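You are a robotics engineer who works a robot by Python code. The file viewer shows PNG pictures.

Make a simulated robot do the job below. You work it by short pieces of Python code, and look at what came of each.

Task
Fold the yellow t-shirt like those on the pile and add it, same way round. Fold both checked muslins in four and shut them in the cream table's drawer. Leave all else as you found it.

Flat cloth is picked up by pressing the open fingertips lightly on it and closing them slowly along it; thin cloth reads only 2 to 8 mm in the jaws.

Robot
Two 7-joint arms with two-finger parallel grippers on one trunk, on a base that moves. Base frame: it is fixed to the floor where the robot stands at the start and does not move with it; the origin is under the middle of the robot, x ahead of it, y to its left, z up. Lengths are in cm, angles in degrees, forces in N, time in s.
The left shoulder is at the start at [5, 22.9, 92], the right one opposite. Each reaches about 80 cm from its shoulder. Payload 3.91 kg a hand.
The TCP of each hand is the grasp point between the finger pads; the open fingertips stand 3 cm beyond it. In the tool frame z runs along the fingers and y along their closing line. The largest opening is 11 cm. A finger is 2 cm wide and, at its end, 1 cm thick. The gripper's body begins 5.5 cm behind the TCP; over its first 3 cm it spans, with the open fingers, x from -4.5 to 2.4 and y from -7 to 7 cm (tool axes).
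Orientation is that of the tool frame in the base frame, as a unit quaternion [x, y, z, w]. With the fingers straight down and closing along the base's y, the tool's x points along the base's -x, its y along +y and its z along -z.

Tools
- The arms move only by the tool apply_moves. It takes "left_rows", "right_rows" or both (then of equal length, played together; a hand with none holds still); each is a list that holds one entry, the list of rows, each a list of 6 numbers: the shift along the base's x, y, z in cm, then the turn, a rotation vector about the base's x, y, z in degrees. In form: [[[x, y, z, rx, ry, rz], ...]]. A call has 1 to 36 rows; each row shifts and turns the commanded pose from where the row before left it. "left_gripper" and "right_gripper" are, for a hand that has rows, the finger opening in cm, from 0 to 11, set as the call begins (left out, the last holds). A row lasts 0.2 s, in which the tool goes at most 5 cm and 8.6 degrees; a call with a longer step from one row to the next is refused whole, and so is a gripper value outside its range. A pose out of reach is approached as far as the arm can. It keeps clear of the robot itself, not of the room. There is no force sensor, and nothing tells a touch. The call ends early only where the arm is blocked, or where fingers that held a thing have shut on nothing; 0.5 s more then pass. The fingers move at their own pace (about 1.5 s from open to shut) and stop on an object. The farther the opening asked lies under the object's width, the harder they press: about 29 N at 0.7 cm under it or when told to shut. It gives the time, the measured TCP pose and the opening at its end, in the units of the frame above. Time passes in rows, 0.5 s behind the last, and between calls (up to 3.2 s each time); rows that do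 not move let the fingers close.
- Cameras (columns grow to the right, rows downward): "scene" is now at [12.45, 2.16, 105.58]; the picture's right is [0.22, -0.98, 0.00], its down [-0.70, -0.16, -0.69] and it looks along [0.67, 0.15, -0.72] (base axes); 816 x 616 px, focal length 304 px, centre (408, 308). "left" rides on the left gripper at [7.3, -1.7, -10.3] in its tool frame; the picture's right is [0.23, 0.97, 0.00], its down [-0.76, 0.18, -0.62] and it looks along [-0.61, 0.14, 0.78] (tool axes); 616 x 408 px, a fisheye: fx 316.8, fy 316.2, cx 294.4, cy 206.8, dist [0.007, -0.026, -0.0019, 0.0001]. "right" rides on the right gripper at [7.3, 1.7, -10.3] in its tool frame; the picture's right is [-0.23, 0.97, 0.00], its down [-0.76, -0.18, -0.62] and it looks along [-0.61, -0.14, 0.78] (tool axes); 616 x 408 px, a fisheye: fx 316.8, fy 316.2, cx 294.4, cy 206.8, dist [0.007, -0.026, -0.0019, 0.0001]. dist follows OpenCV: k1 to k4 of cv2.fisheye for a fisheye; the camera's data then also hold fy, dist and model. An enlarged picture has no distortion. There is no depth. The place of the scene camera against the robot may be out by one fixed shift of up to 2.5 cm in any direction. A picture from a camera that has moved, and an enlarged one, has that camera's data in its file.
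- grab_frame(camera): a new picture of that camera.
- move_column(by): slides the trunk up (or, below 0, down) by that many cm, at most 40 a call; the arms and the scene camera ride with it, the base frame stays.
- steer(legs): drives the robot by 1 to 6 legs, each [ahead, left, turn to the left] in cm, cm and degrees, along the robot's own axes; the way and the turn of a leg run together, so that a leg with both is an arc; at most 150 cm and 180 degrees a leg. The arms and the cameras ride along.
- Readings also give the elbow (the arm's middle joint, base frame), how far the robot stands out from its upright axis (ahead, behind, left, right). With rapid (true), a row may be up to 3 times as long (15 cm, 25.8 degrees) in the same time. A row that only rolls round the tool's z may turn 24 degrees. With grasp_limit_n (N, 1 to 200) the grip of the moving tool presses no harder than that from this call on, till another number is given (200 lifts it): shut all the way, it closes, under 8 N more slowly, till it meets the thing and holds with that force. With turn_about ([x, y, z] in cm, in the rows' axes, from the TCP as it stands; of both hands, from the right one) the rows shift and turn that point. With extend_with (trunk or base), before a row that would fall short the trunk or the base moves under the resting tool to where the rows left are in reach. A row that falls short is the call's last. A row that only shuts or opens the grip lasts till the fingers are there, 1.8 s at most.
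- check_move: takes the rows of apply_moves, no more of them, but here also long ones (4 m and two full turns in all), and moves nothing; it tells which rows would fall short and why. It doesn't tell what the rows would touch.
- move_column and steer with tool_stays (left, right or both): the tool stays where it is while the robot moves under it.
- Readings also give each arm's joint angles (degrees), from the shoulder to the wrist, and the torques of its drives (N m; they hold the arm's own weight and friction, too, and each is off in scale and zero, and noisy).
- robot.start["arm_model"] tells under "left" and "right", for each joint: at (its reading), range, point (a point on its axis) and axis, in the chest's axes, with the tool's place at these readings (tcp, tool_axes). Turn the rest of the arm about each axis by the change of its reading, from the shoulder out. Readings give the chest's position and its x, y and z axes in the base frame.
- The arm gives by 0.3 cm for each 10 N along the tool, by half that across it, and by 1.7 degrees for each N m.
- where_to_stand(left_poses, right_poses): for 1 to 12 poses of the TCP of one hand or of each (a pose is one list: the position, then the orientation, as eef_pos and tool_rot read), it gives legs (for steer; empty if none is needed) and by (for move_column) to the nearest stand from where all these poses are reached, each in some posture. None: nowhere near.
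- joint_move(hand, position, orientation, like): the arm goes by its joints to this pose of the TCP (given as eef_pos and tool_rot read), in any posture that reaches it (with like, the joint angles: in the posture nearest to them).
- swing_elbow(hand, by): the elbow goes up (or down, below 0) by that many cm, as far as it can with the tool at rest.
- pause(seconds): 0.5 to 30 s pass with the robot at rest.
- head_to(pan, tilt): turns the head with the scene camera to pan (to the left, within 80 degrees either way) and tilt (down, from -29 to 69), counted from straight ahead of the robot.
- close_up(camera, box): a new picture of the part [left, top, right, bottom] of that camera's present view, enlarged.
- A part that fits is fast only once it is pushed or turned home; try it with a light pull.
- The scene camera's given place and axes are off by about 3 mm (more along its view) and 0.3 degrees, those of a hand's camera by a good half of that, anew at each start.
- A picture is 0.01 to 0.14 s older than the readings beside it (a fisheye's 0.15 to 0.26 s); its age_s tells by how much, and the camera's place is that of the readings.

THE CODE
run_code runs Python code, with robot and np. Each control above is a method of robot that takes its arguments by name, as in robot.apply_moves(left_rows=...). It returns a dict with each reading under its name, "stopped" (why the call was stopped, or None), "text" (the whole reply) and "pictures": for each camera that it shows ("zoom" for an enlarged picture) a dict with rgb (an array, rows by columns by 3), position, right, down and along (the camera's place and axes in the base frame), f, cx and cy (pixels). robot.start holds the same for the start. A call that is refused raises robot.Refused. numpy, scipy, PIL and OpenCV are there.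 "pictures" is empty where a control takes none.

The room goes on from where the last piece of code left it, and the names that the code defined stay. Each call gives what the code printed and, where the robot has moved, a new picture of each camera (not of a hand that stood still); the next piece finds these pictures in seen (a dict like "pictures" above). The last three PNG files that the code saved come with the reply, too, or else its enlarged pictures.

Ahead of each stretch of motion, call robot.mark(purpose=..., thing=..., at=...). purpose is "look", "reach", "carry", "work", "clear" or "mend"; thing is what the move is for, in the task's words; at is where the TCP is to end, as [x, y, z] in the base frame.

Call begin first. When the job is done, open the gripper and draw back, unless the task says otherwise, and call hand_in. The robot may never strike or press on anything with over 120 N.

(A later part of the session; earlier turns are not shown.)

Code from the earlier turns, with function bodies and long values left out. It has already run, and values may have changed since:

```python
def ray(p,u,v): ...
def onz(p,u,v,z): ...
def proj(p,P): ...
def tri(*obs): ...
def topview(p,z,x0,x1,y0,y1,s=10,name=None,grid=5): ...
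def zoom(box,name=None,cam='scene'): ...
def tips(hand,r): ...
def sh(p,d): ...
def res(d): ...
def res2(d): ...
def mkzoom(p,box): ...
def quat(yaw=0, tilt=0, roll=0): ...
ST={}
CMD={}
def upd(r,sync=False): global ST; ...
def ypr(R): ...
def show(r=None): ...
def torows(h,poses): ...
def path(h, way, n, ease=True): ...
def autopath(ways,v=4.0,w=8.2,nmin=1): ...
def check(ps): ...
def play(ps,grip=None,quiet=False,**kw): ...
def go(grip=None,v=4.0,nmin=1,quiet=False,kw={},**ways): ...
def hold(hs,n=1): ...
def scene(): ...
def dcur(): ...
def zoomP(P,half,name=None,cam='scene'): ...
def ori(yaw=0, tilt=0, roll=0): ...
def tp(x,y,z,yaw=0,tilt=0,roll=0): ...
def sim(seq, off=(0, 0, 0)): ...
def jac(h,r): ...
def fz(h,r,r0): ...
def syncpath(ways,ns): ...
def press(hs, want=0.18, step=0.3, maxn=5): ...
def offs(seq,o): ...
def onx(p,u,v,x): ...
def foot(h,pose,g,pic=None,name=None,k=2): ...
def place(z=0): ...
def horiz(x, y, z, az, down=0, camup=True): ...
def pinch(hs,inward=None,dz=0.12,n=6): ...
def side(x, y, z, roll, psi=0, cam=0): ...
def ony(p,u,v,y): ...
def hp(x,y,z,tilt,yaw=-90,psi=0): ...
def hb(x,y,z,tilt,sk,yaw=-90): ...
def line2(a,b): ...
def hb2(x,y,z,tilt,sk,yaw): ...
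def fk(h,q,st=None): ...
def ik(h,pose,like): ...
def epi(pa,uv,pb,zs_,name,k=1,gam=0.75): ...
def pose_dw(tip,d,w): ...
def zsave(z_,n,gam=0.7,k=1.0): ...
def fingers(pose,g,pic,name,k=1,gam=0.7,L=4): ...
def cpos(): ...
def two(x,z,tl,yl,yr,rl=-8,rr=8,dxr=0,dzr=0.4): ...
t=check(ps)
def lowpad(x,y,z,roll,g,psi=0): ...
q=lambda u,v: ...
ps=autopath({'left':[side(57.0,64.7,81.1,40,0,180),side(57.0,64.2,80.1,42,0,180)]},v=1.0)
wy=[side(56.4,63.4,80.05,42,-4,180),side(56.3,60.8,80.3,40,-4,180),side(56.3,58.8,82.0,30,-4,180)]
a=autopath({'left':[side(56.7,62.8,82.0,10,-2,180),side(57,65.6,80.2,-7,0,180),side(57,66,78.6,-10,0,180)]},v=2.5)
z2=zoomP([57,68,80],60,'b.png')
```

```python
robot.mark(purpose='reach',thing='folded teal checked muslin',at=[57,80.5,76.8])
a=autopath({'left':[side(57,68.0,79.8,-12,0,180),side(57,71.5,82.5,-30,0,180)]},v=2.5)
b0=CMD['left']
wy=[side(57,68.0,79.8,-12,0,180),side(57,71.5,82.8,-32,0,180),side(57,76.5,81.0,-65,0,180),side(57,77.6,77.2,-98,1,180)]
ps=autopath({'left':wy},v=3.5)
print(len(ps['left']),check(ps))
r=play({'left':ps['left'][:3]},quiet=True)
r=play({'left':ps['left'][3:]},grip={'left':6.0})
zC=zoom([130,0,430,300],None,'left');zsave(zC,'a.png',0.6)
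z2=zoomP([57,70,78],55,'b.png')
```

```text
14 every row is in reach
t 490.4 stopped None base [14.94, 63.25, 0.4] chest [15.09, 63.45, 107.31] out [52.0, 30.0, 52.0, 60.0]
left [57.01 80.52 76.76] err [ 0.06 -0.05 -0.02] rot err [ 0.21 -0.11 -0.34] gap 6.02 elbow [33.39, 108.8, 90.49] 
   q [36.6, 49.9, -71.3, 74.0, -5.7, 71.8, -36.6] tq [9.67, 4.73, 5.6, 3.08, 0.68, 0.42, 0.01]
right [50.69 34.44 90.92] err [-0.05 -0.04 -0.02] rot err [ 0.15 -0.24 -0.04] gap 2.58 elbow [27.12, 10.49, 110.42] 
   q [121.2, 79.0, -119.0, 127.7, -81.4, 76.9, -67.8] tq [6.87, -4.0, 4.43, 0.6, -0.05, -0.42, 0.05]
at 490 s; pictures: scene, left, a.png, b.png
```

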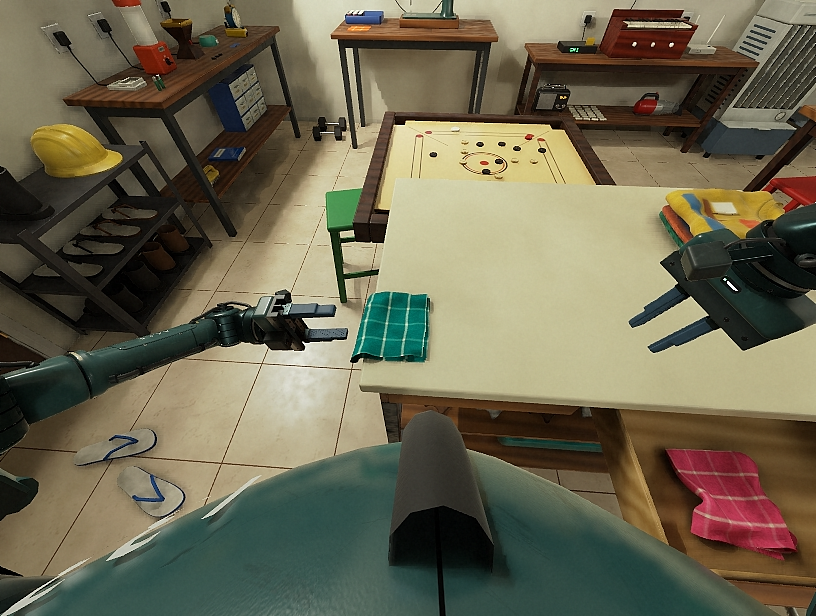

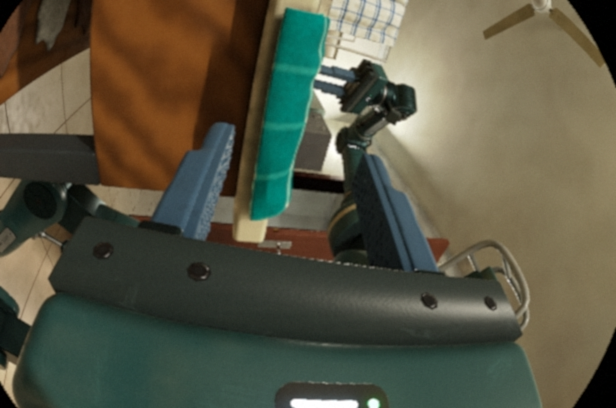

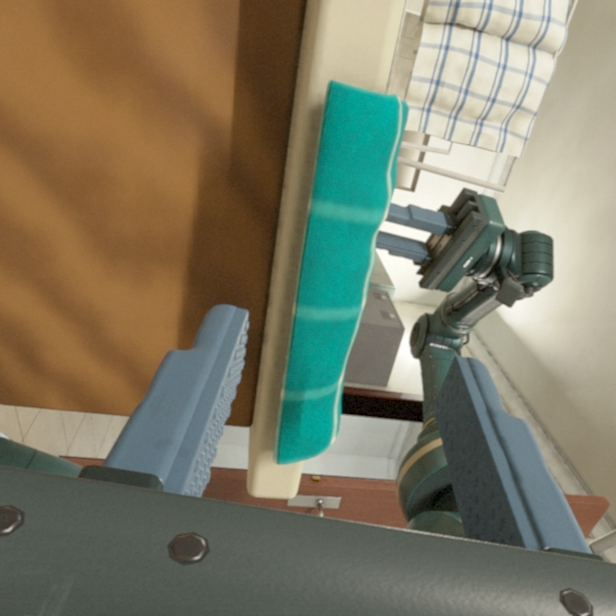

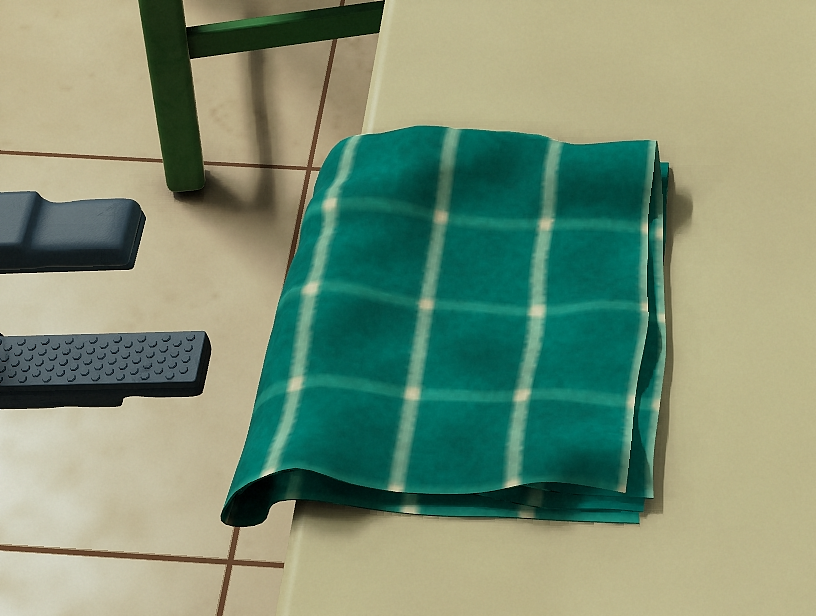

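```python
print('near bottom',tri((z2,238,527),(zC,277,462)))
for uv in [(330,82),(311,207),(297,313),(284,395),(277,462)]:
    print('low',uv,[np.round(ony(zC,*uv,y),1) for y in (73,73.7,74.4)])
for uv in [(408,102),(385,217),(360,315),(340,390)]:
    print('up',uv,[np.round(ony(zC,*uv,y),1) for y in (72,73)])
print('table edge',[np.round(ony(zC,*uv,72.2),1) for uv in [(300,80),(392,60),(250,495),(296,497)]])
```

```text
near bottom (array([50.22, 74.47, 76.16]), [0.16, 0.16])
low (330, 82) [array([63.4, 73. , 75.8]), array([63.5, 73.7, 75.7]), array([63.5, 74.4, 75.6])]
low (311, 207) [array([60. , 73. , 75.9]), array([60.2, 73.7, 75.8]), array([60.3, 74.4, 75.7])]
low (297, 313) [array([56.2, 73. , 76.1]), array([56.6, 73.7, 76. ]), array([56.9, 74.4, 75.9])]
low (284, 395) [array([52.5, 73. , 76.1]), array([53. , 73.7, 76. ]), array([53.4, 74.4, 75.9])]
low (277, 462) [array([48.7, 73. , 76.4]), array([49.3, 73.7, 76.3]), array([50. , 74.4, 76.1])]
up (408, 102) [array([63.4, 72. , 78.5]), array([63.5, 73. , 78.2])]
up (385, 217) [array([60. , 72. , 78.7]), array([60.2, 73. , 78.4])]
up (360, 315) [array([56.1, 72. , 78.7]), array([56.6, 73. , 78.5])]
up (340, 390) [array([52.5, 72. , 78.7]), array([53.1, 73. , 78.4])]
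table edge [array([63.3, 72.2, 75. ]), array([64.3, 72.2, 77.6]), array([45.6, 72.2, 75.4]), array([45.7, 72.2, 77.8])]
at 490 s; pictures: none, as the robot has not moved
```

```python
r=play(syncpath({'left':[side(56.9,75.0,77.7,-98,1,180),side(56.9,73.2,77.85,-98,1,180)]},[2,2]),quiet=True)
zC=zoom([130,0,430,300],None,'left');zsave(zC,'a.png',0.6)
r=play(syncpath({'left':[side(56.9,73.5,77.95,-97,1,180),side(56.9,73.4,78.05,-94,1,180),side(56.9,73.0,78.05,-90,1,180)]},[3,3,4]),grip={'left':0},grasp_limit_n=20)
zD=zoom([130,0,430,300],None,'left');zsave(zD,'b.png',0.6)
z2=zoomP([57,70,78],55,'c.png')
```

```text
t 494.1 stopped None base [14.94, 63.25, 0.4] chest [15.06, 63.47, 107.08] out [52.0, 30.0, 53.0, 60.0]
left [56.84 75.92 78.01] err [-0.01 -0.08 -0.04] rot err [ 0.32  0.08 -0.43] gap 1.02 elbow [34.4, 109.5, 92.08] 
   q [42.3, 51.8, -76.3, 85.7, -10.0, 56.6, -31.3] tq [10.18, 4.41, 5.67, 2.85, 0.78, 0.55, -0.01]
right [50.69 34.44 90.92] err [-0.05 -0.04 -0.02] rot err [ 0.15 -0.24 -0.04] gap 2.58 elbow [27.09, 10.48, 110.2] 
   q [121.4, 79.0, -118.8, 127.7, -81.0, 77.2, -67.8] tq [7.4, -4.48, 4.33, 0.51, -0.01, -0.44, 0.02]
at 494 s; pictures: scene, left, a.png, b.png, c.png
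```

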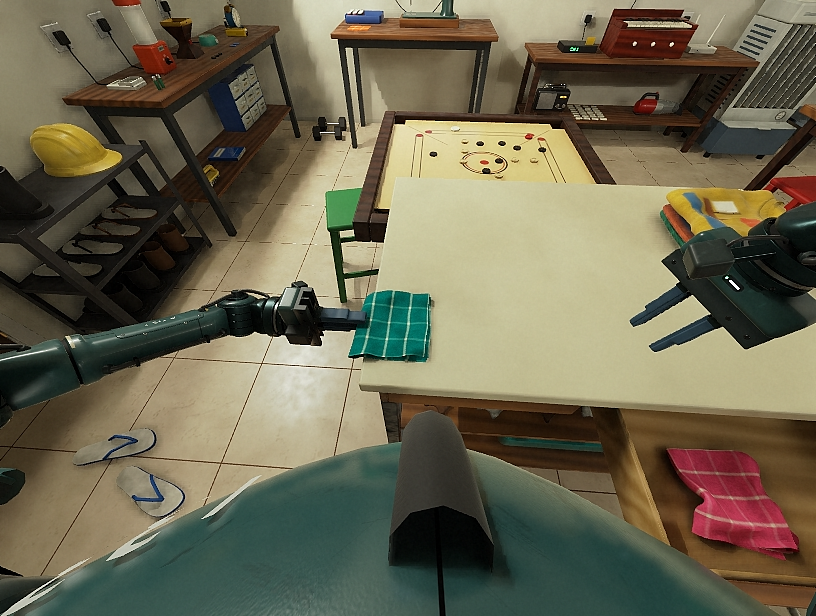

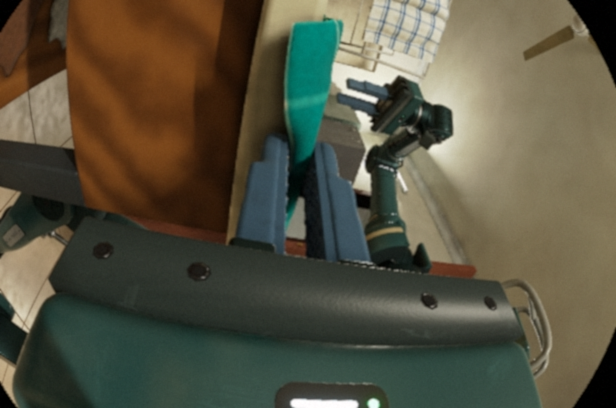

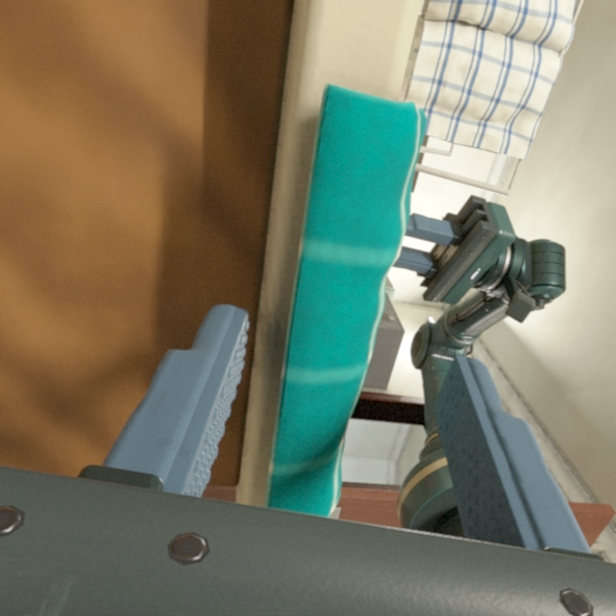

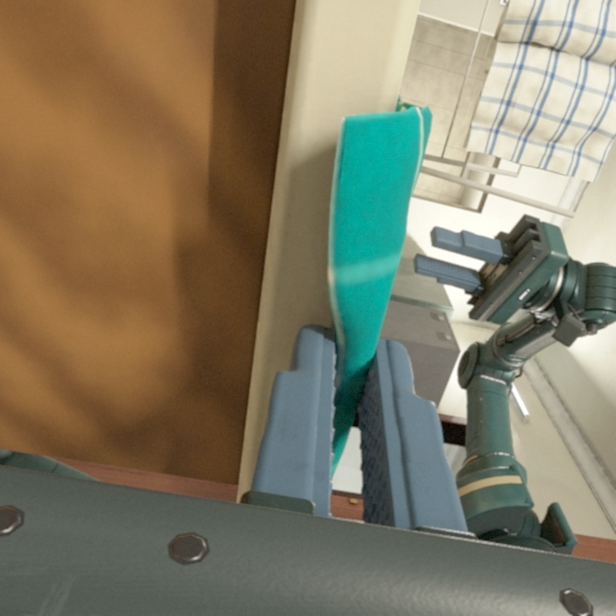

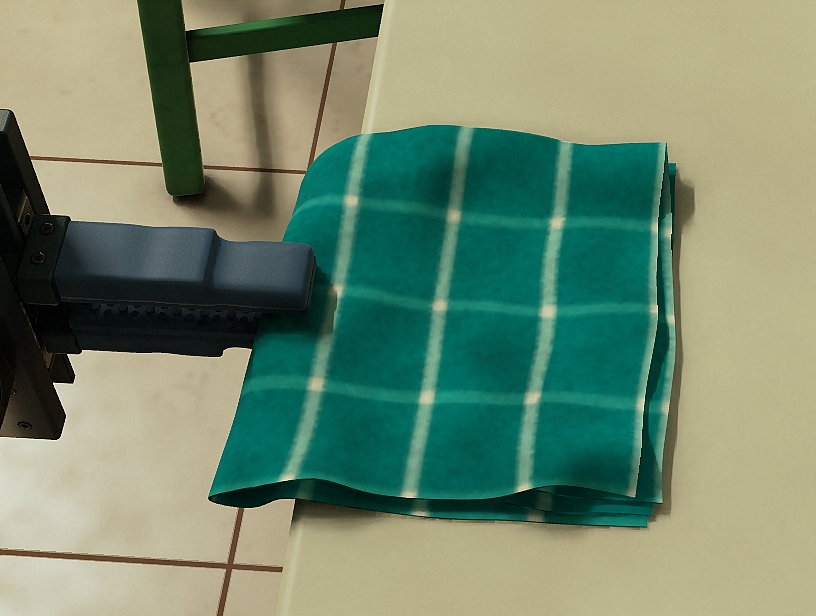

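```python
B=np.array([14.94,63.25,0])
for bx,by in [(-2,23),(-2,25),(-3,21)]:
    off=np.array([bx,by,0])-B
    o=lambda p:(p[0]+off,p[1])
    seq=[o(side(56.9,73.3,81,-75,0,180)),o(side(56,70,87,-40,0,180)),o(side(54,55,92,-20,0,180)),side(36.2,-3,84,-25,0,180),side(36.2,-3,78,-28,0,180),side(36.2,2,73,-33,0,180),side(36.2,6.5,69.6,-40,0,180),side(36.2,10,70.5,-38,0,180),side(35,14,82,-20,0,180)]
    print(bx,by,sim([{'left':s} for s in seq],off))
    seq=[o(tp(42,20,88,-65,5,10)),hp(20,0,84,10,-75),hb(19.5,10,74,35,18),hb(21,11,69.5,45,20),hb(33,11,69.3,52,20),hb(45,11,69,60,20)]
    print('  R',sim([{'right':s} for s in seq],off))
```

```text
-2 23 every row is in reach
  R right hand would fall short: row 2, 3, 4, 5, 6 (row 2: joint 4 at its end (1 is at the shoulder); short by 13.2 cm and 9.0 degrees; another posture of the arm reaches the last pose; with extend_with the robot looks for a place from which the rows are in reach)
-2 25 every row is in reach
  R right hand would fall short: row 2, 3, 4, 5, 6 (row 2: joint 4 at its end (1 is at the shoulder); short by 11.6 cm and 8.0 degrees; another posture of the arm reaches the last pose; with extend_with the robot looks for a place from which the rows are in reach)
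-3 21 every row is in reach
  R right hand would fall short: row 2, 3, 4, 5, 6 (row 2: joint 4 at its end (1 is at the shoulder); short by 14.5 cm and 8.0 degrees; another posture of the arm reaches the last pose; with extend_with the robot looks for a place from which the rows are in reach)
at 494 s; pictures: scene
```

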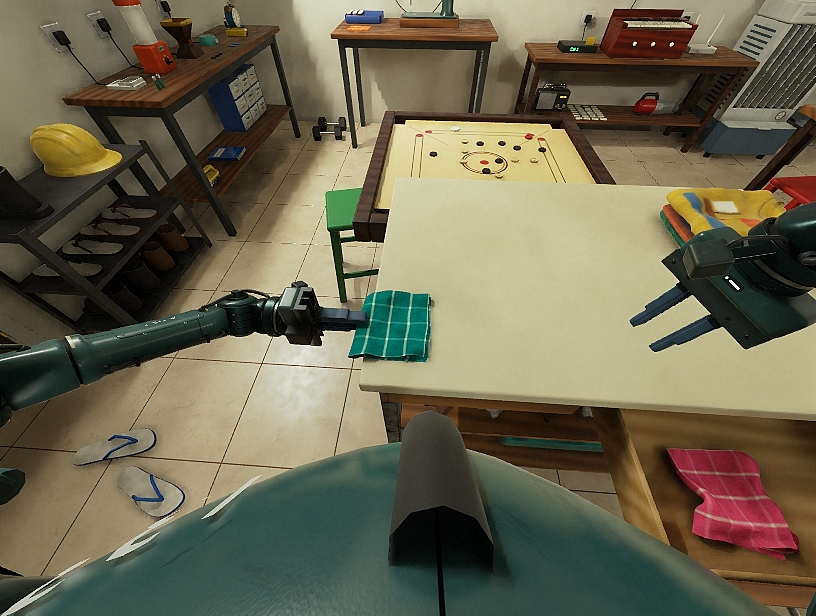

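```python
robot.mark(purpose='carry',thing='folded teal checked muslin',at=[54,56,94.5])
r=play(hold(['left'],1),quiet=True);print(r['left_finger_gap'])
assert 0.1<r['left_finger_gap']<0.7
ps=autopath({'left':[side(56.9,73.6,80.8,-76,1,180),side(56.6,72.3,86,-48,0,180),side(55.8,68,90.5,-26,0,180),side(54,56,92,-20,0,180)],
             'right':[tp(47,27,88,-65,5,10),tp(44,20,88,-65,5,10)]},v=3.0)
t=check(ps);print(len(ps['left']),t)
if t.startswith('every'):
    r=play(ps)
    z2=zoomP([54,56,86],60,'a.png')
```

```text
1.02
Traceback (most recent call last):
  File "code241", line 3, in <module>
    assert 0.1<r['left_finger_gap']<0.7
           ^^^^^^^^^^^^^^^^^^^^^^^^^^^^
AssertionError
at 495 s; pictures: scene
```

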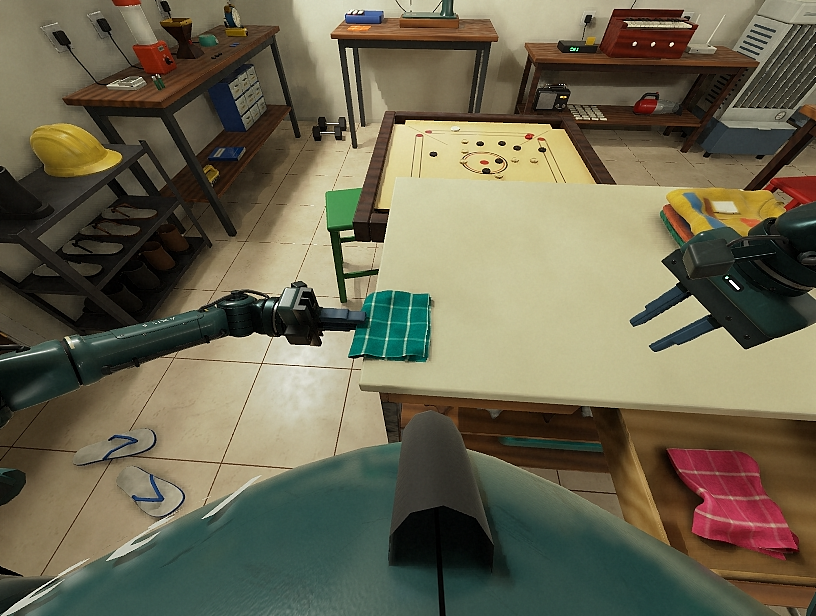

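```python
show()
zD=zoom([240,100,370,230],None,'left');zsave(zD,'b.png',0.5)
z2=zoomP([56.5,73,78],22,None);zsave(z2,'c.png',0.6)
print(ST['text'][:1500])
```

```text
t 494.8 stopped None base [14.94, 63.25, 0.4] chest [15.06, 63.47, 107.08] out [52.0, 30.0, 53.0, 60.0]
left [56.84 76.   78.01] err [-0.01  0.   -0.04] rot err [ 0.16  0.16 -0.19] gap 1.02 elbow [34.31, 109.48, 92.1] 
   q [42.1, 51.9, -76.1, 85.8, -9.9, 56.5, -31.4] tq [10.71, 3.72, 5.54, 2.95, 0.63, 0.45, 0.07]
right [50.68 34.44 90.92] err [-0.06 -0.04 -0.02] rot err [ 0.15 -0.24 -0.04] gap 2.58 elbow [27.09, 10.48, 110.2] 
   q [121.4, 79.0, -118.8, 127.7, -81.0, 77.2, -67.8] tq [7.32, -3.96, 4.71, 0.83, -0.07, -0.38, 0.09]
clock: 494.8
left_eef_pos: [56.84, 76.0, 78.01]
left_tool_rot: [0.708, 0.006, 0.004, 0.706]
left_finger_gap: 1.02
left_joint angles: [42.1, 51.9, -76.1, 85.8, -9.9, 56.5, -31.4]
left_joint torques: [10.71, 3.72, 5.54, 2.95, 0.63, 0.45, 0.07]
left_elbow: [34.31, 109.48, 92.1]
right_eef_pos: [50.68, 34.44, 90.92]
right_tool_rot: [0.538, 0.837, 0.099, -0.009]
right_finger_gap: 2.58
right_joint angles: [121.4, 79.0, -118.8, 127.7, -81.0, 77.2, -67.8]
right_joint torques: [7.32, -3.96, 4.71, 0.83, -0.07, -0.38, 0.09]
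right_elbow: [27.09, 10.48, 110.2]
left joints allow a turn about the tool's z of: [170.0, -240.0]
trunk travel left (down, up): [-29.1, 21.2]
robot x, y, heading: [14.94, 63.25, 0.4]
stands out: [52.0, 30.0, 53.0, 60.0]
chest position: [15.06, 63.47, 107.08]
chest axes: [[1.0, 0.0001, 0.0001], [-0.0001, 1.0, 0.0], [-0.0001, 0.0, 1.0]]
head pan, tilt: [4.1, 51.9]
at 495 s; pictures: b.png, c.png
```

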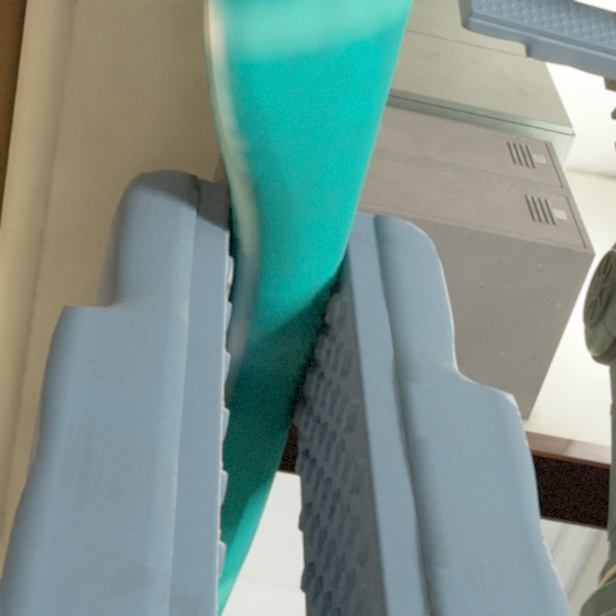

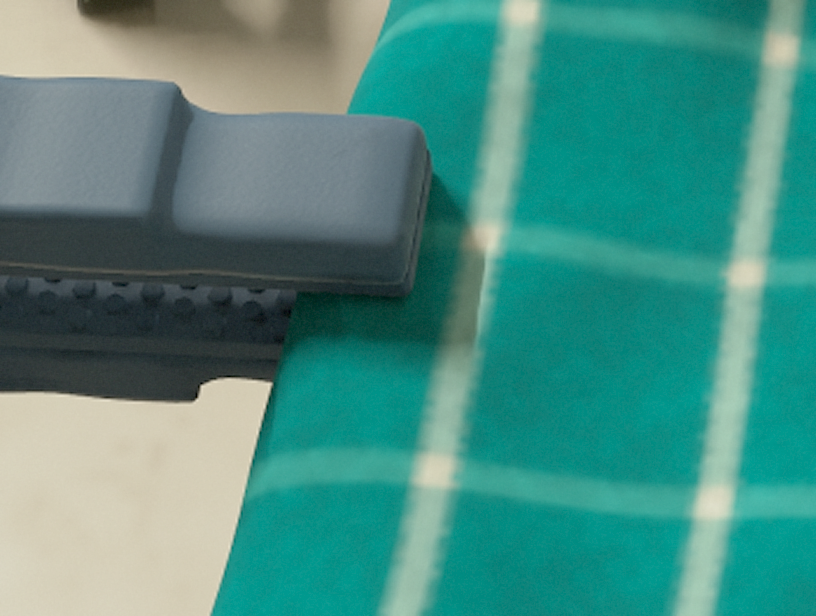

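```python
ps=syncpath({'left':[side(56.9,73.0,78.3,-89,1,180),side(56.9,73.6,80.8,-76,1,180)]},[3,4])
r=play(ps,grip={'left':0},grasp_limit_n=35)
zD=zoom([200,20,420,240],None,'left');zsave(zD,'b.png',0.6)
z2=zoomP([56.5,70,79],45,None);zsave(z2,'c.png',0.7)
```

```text
t 496.6 stopped None base [14.94, 63.25, 0.4] chest [15.05, 63.46, 107.07] out [52.0, 30.0, 55.0, 60.0]
left [56.82 76.5  81.48] err [-0.03 -0.01 -0.05] rot err [ 0.13  0.13 -0.09] gap 0.88 elbow [34.42, 112.1, 97.09] 
   q [54.4, 59.4, -82.5, 98.3, -22.1, 45.8, -14.4] tq [10.57, 3.65, 6.37, 2.53, 0.64, 0.31, 0.07]
right [50.68 34.44 90.92] err [-0.06 -0.04 -0.02] rot err [ 0.15 -0.24 -0.04] gap 2.58 elbow [27.09, 10.48, 110.2] 
   q [121.4, 79.0, -118.8, 127.7, -81.0, 77.2, -67.8] tq [7.28, -3.66, 4.56, 0.9, -0.07, -0.42, 0.1]
at 497 s; pictures: scene, left, b.png, c.png
```

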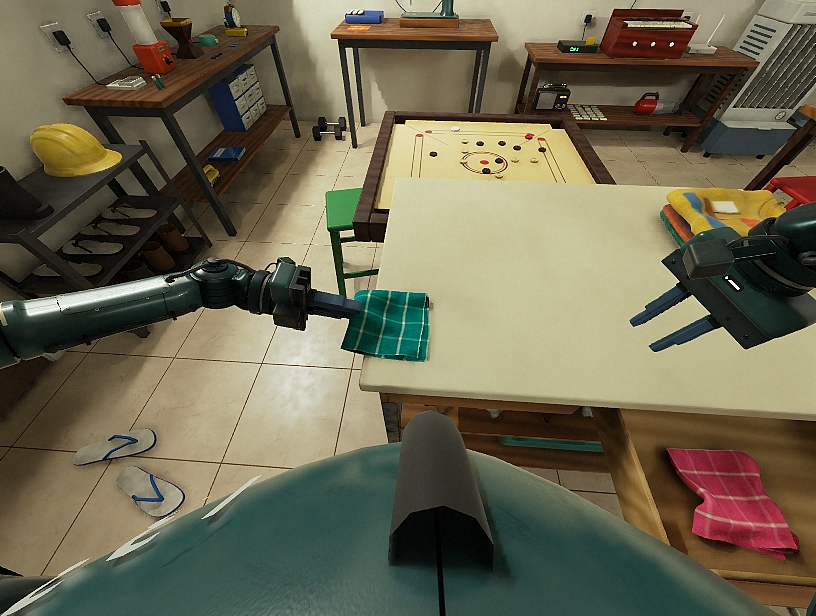

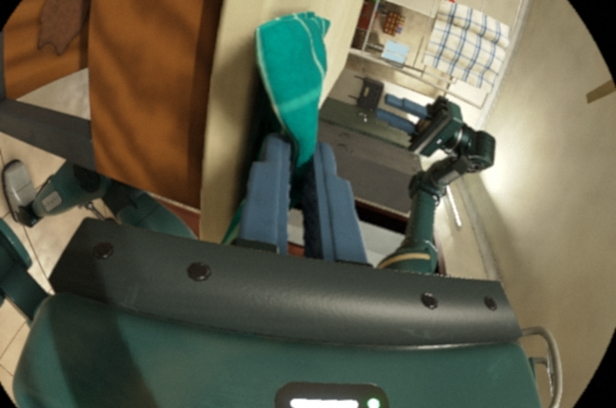

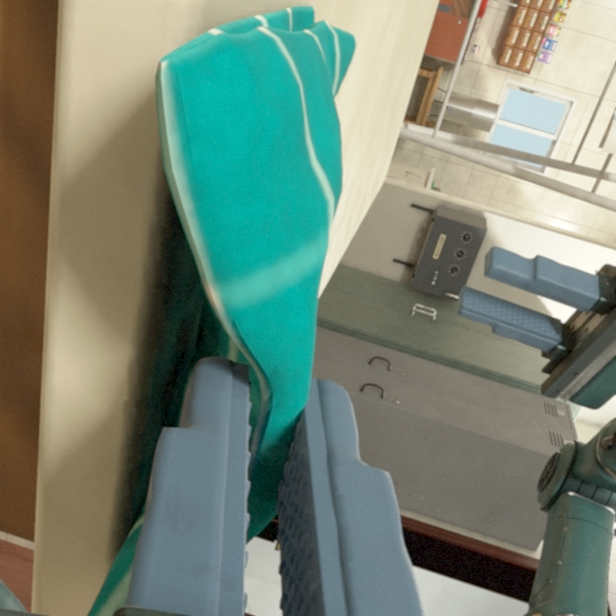

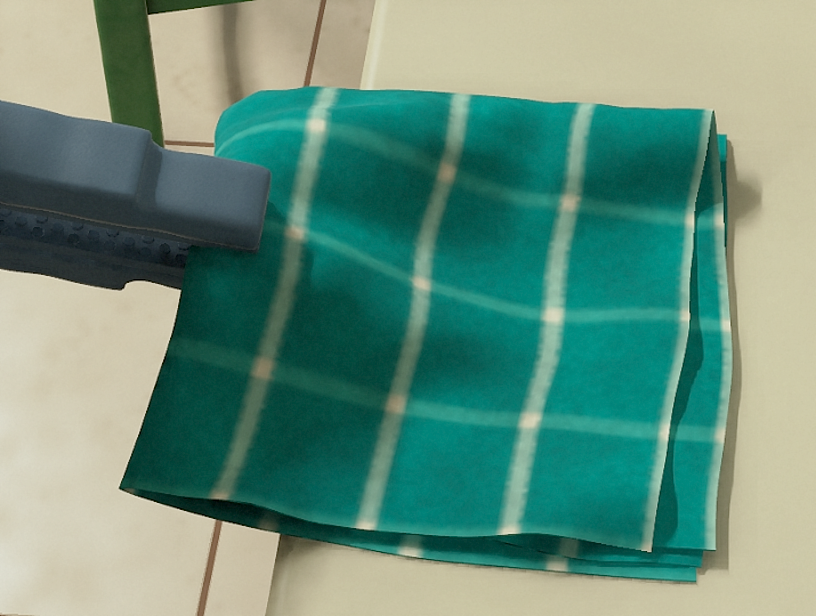

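```python
z3=zoomP([57,68,78],55,None)
topview(z3,78.1,46,68,56,80,40,'a.png',grid=1)
z4=zoomP([50.5,72,78],20,None);zsave(z4,'b.png',0.45)
zD=zoom([230,0,350,120],None,'left');zsave(zD,'c.png',0.6)
```

```text
at 497 s; pictures: a.png, b.png, c.png
```

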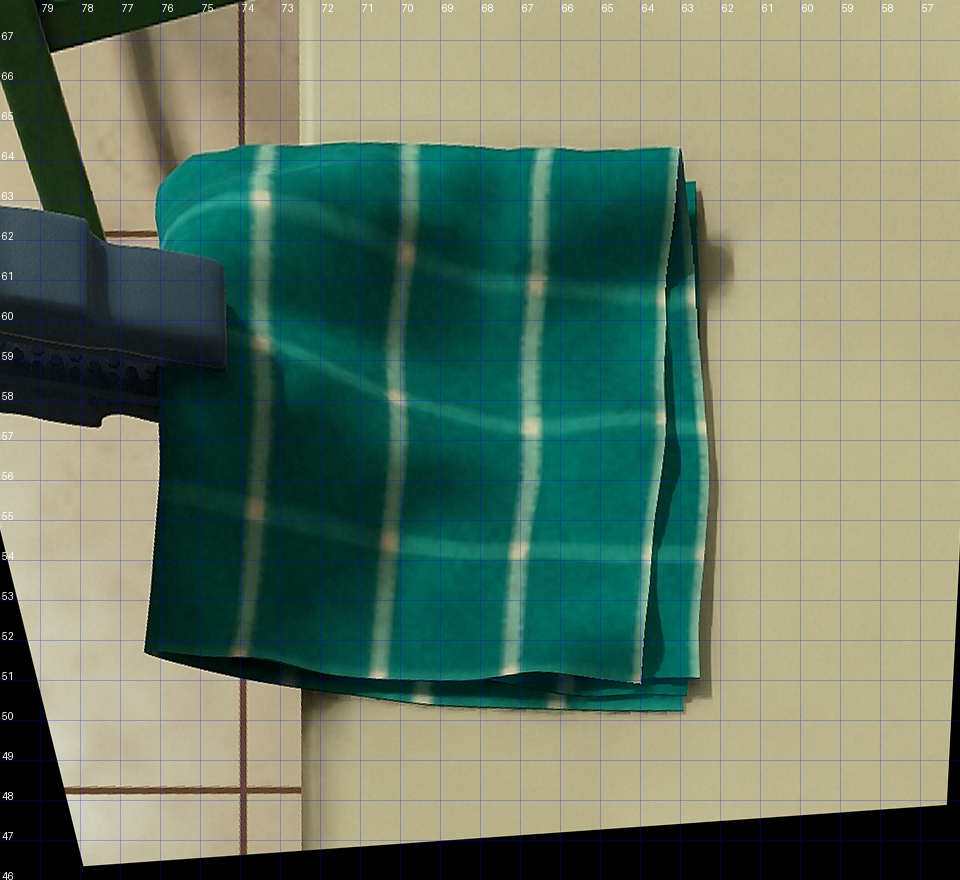

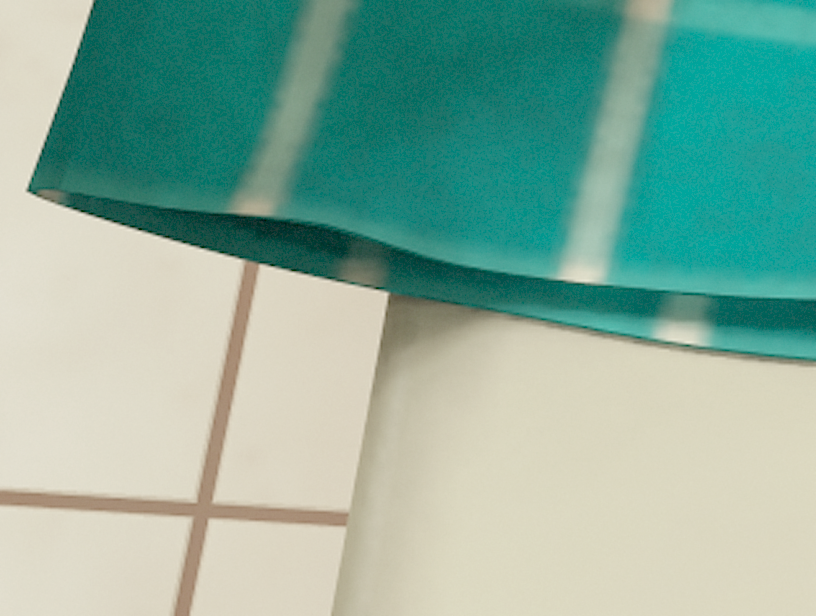

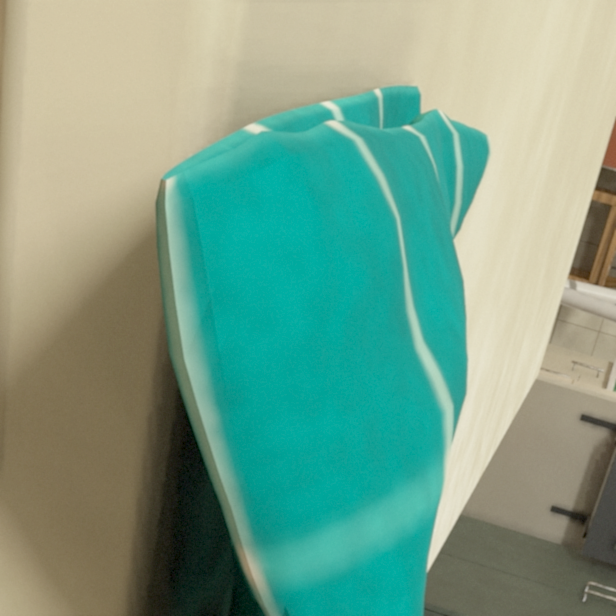

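```python
ps=autopath({'left':[side(56.8,73.3,83.6,-61,1,180),side(56.7,72.0,86.3,-45,0,180)]},v=1.6)
r=play(ps)
z3=zoomP([57,68,81],55,None);zsave(z3,'a.png',0.65)
topview(z3,78.1,46,72,56,82,36,'b.png',grid=1)
zD=zoom([200,0,440,240],None,'left');zsave(zD,'c.png',0.6)
```

```text
t 498.3 stopped None base [14.94, 63.25, 0.4] chest [15.09, 63.48, 107.13] out [52.0, 30.0, 54.0, 60.0]
left [56.66 74.06 88.37] err [-0.04 -0.06 -0.05] rot err [0.23 0.15 0.06] gap 0.85 elbow [38.87, 111.0, 107.49] 
   q [92.6, 56.2, -103.1, 113.0, -59.7, 44.7, 40.4] tq [12.21, -0.41, 6.44, 0.67, 0.26, -0.55, 0.06]
right [50.69 34.46 90.92] err [-0.05 -0.02 -0.02] rot err [ 0.15 -0.24 -0.04] gap 2.58 elbow [27.1, 10.49, 110.3] 
   q [121.3, 79.0, -118.8, 127.7, -81.1, 77.1, -67.8] tq [7.07, -3.66, 4.54, 0.71, -0.05, -0.44, 0.12]
at 498 s; pictures: scene, left, a.png, b.png, c.png
```

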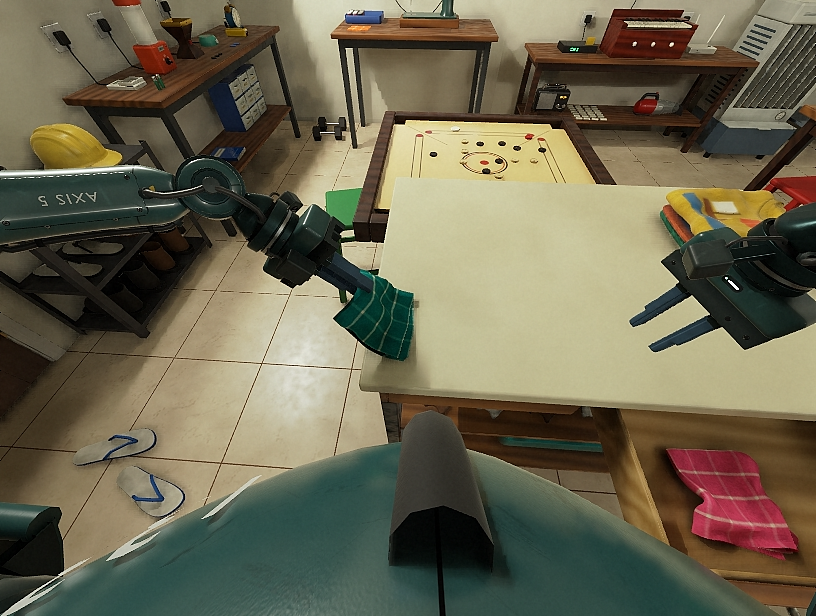

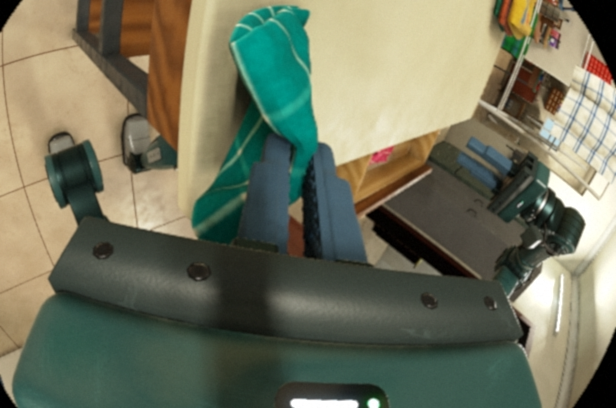

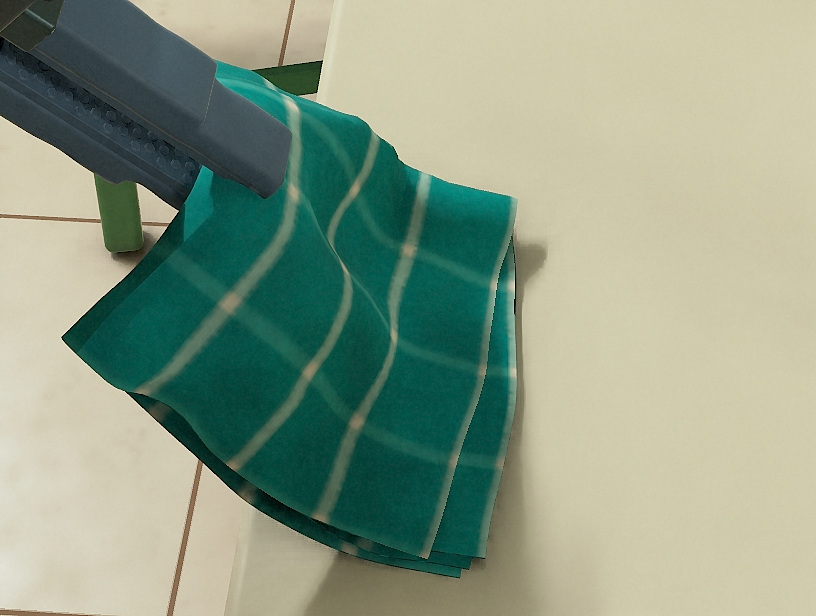

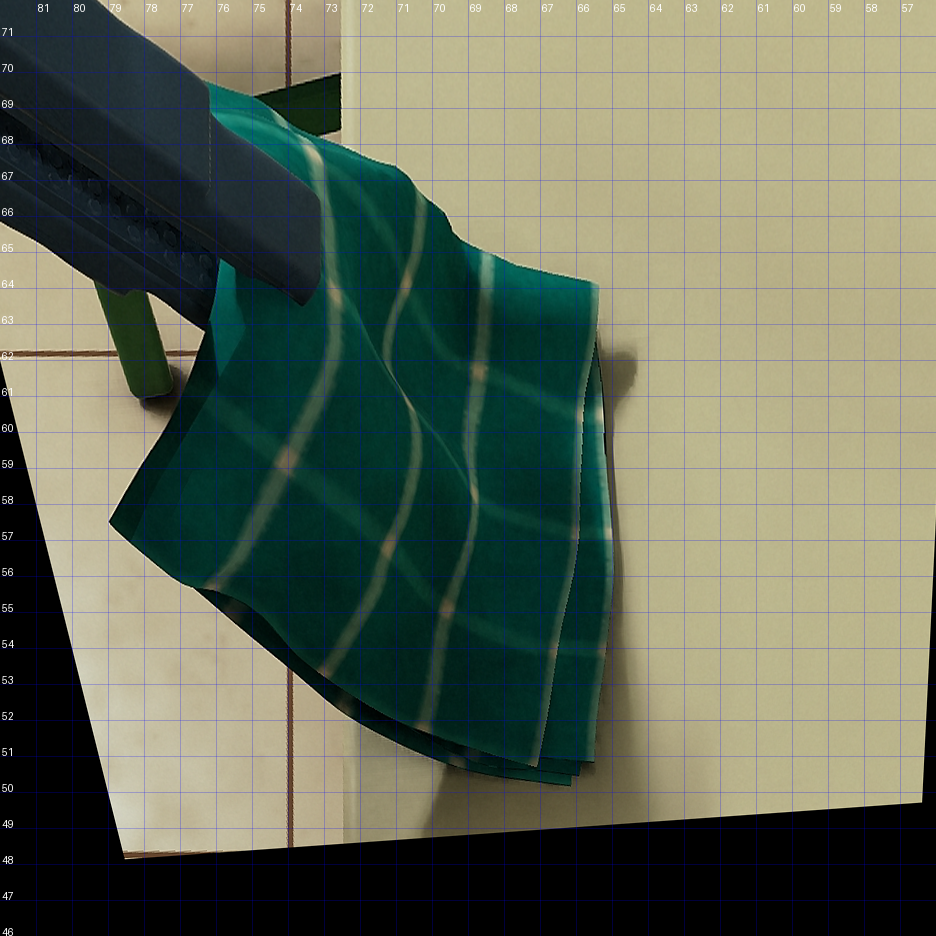

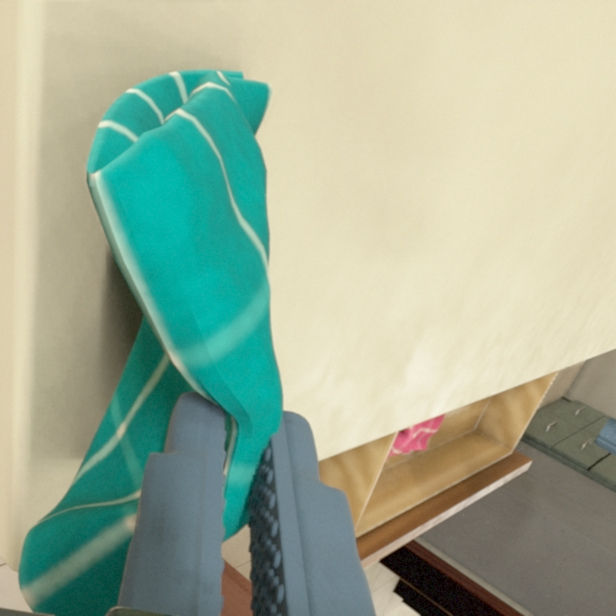

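```python
ps=autopath({'left':[side(56.2,69.5,89.8,-30,0,180),side(55.3,64,92,-22,0,180),side(54,56,92.5,-20,0,180)],
             'right':[tp(47,27,88,-65,5,10),tp(44,20,88,-65,5,10)]},v=2.5)
t=check(ps);print(len(ps['left']),t)
if t.startswith('every'):
    r=play(ps)
    z2=zoomP([54,56,86],60,None);zsave(z2,'a.png',0.65)
    zD=zoom([180,0,440,260],None,'left');zsave(zD,'c.png',0.6)
```

```text
13 every row is in reach
t 501.4 stopped None base [14.95, 63.24, 0.4] chest [15.08, 63.45, 107.09] out [49.0, 30.0, 35.0, 58.0]
left [53.93 57.   95.33] err [-0.07 -0.03  0.01] rot err [-0.04 -0.15 -0.21] gap 0.85 elbow [48.29, 92.59, 118.39] 
   q [112.7, 15.1, -103.6, 102.5, -67.0, 58.9, 81.5] tq [12.81, 0.76, 6.54, -2.12, -0.05, -0.45, 0.1]
right [43.68 19.43 90.88] err [-0.06 -0.05 -0.06] rot err [ 0.3  -0.21 -0.03] gap 2.58 elbow [13.48, 10.81, 101.29] 
   q [126.3, 109.8, -112.7, 122.4, -85.0, 98.3, -98.2] tq [2.77, -5.66, 4.77, 1.51, -0.06, -0.26, 0.02]
at 502 s; pictures: scene, right, left, a.png, c.png
```

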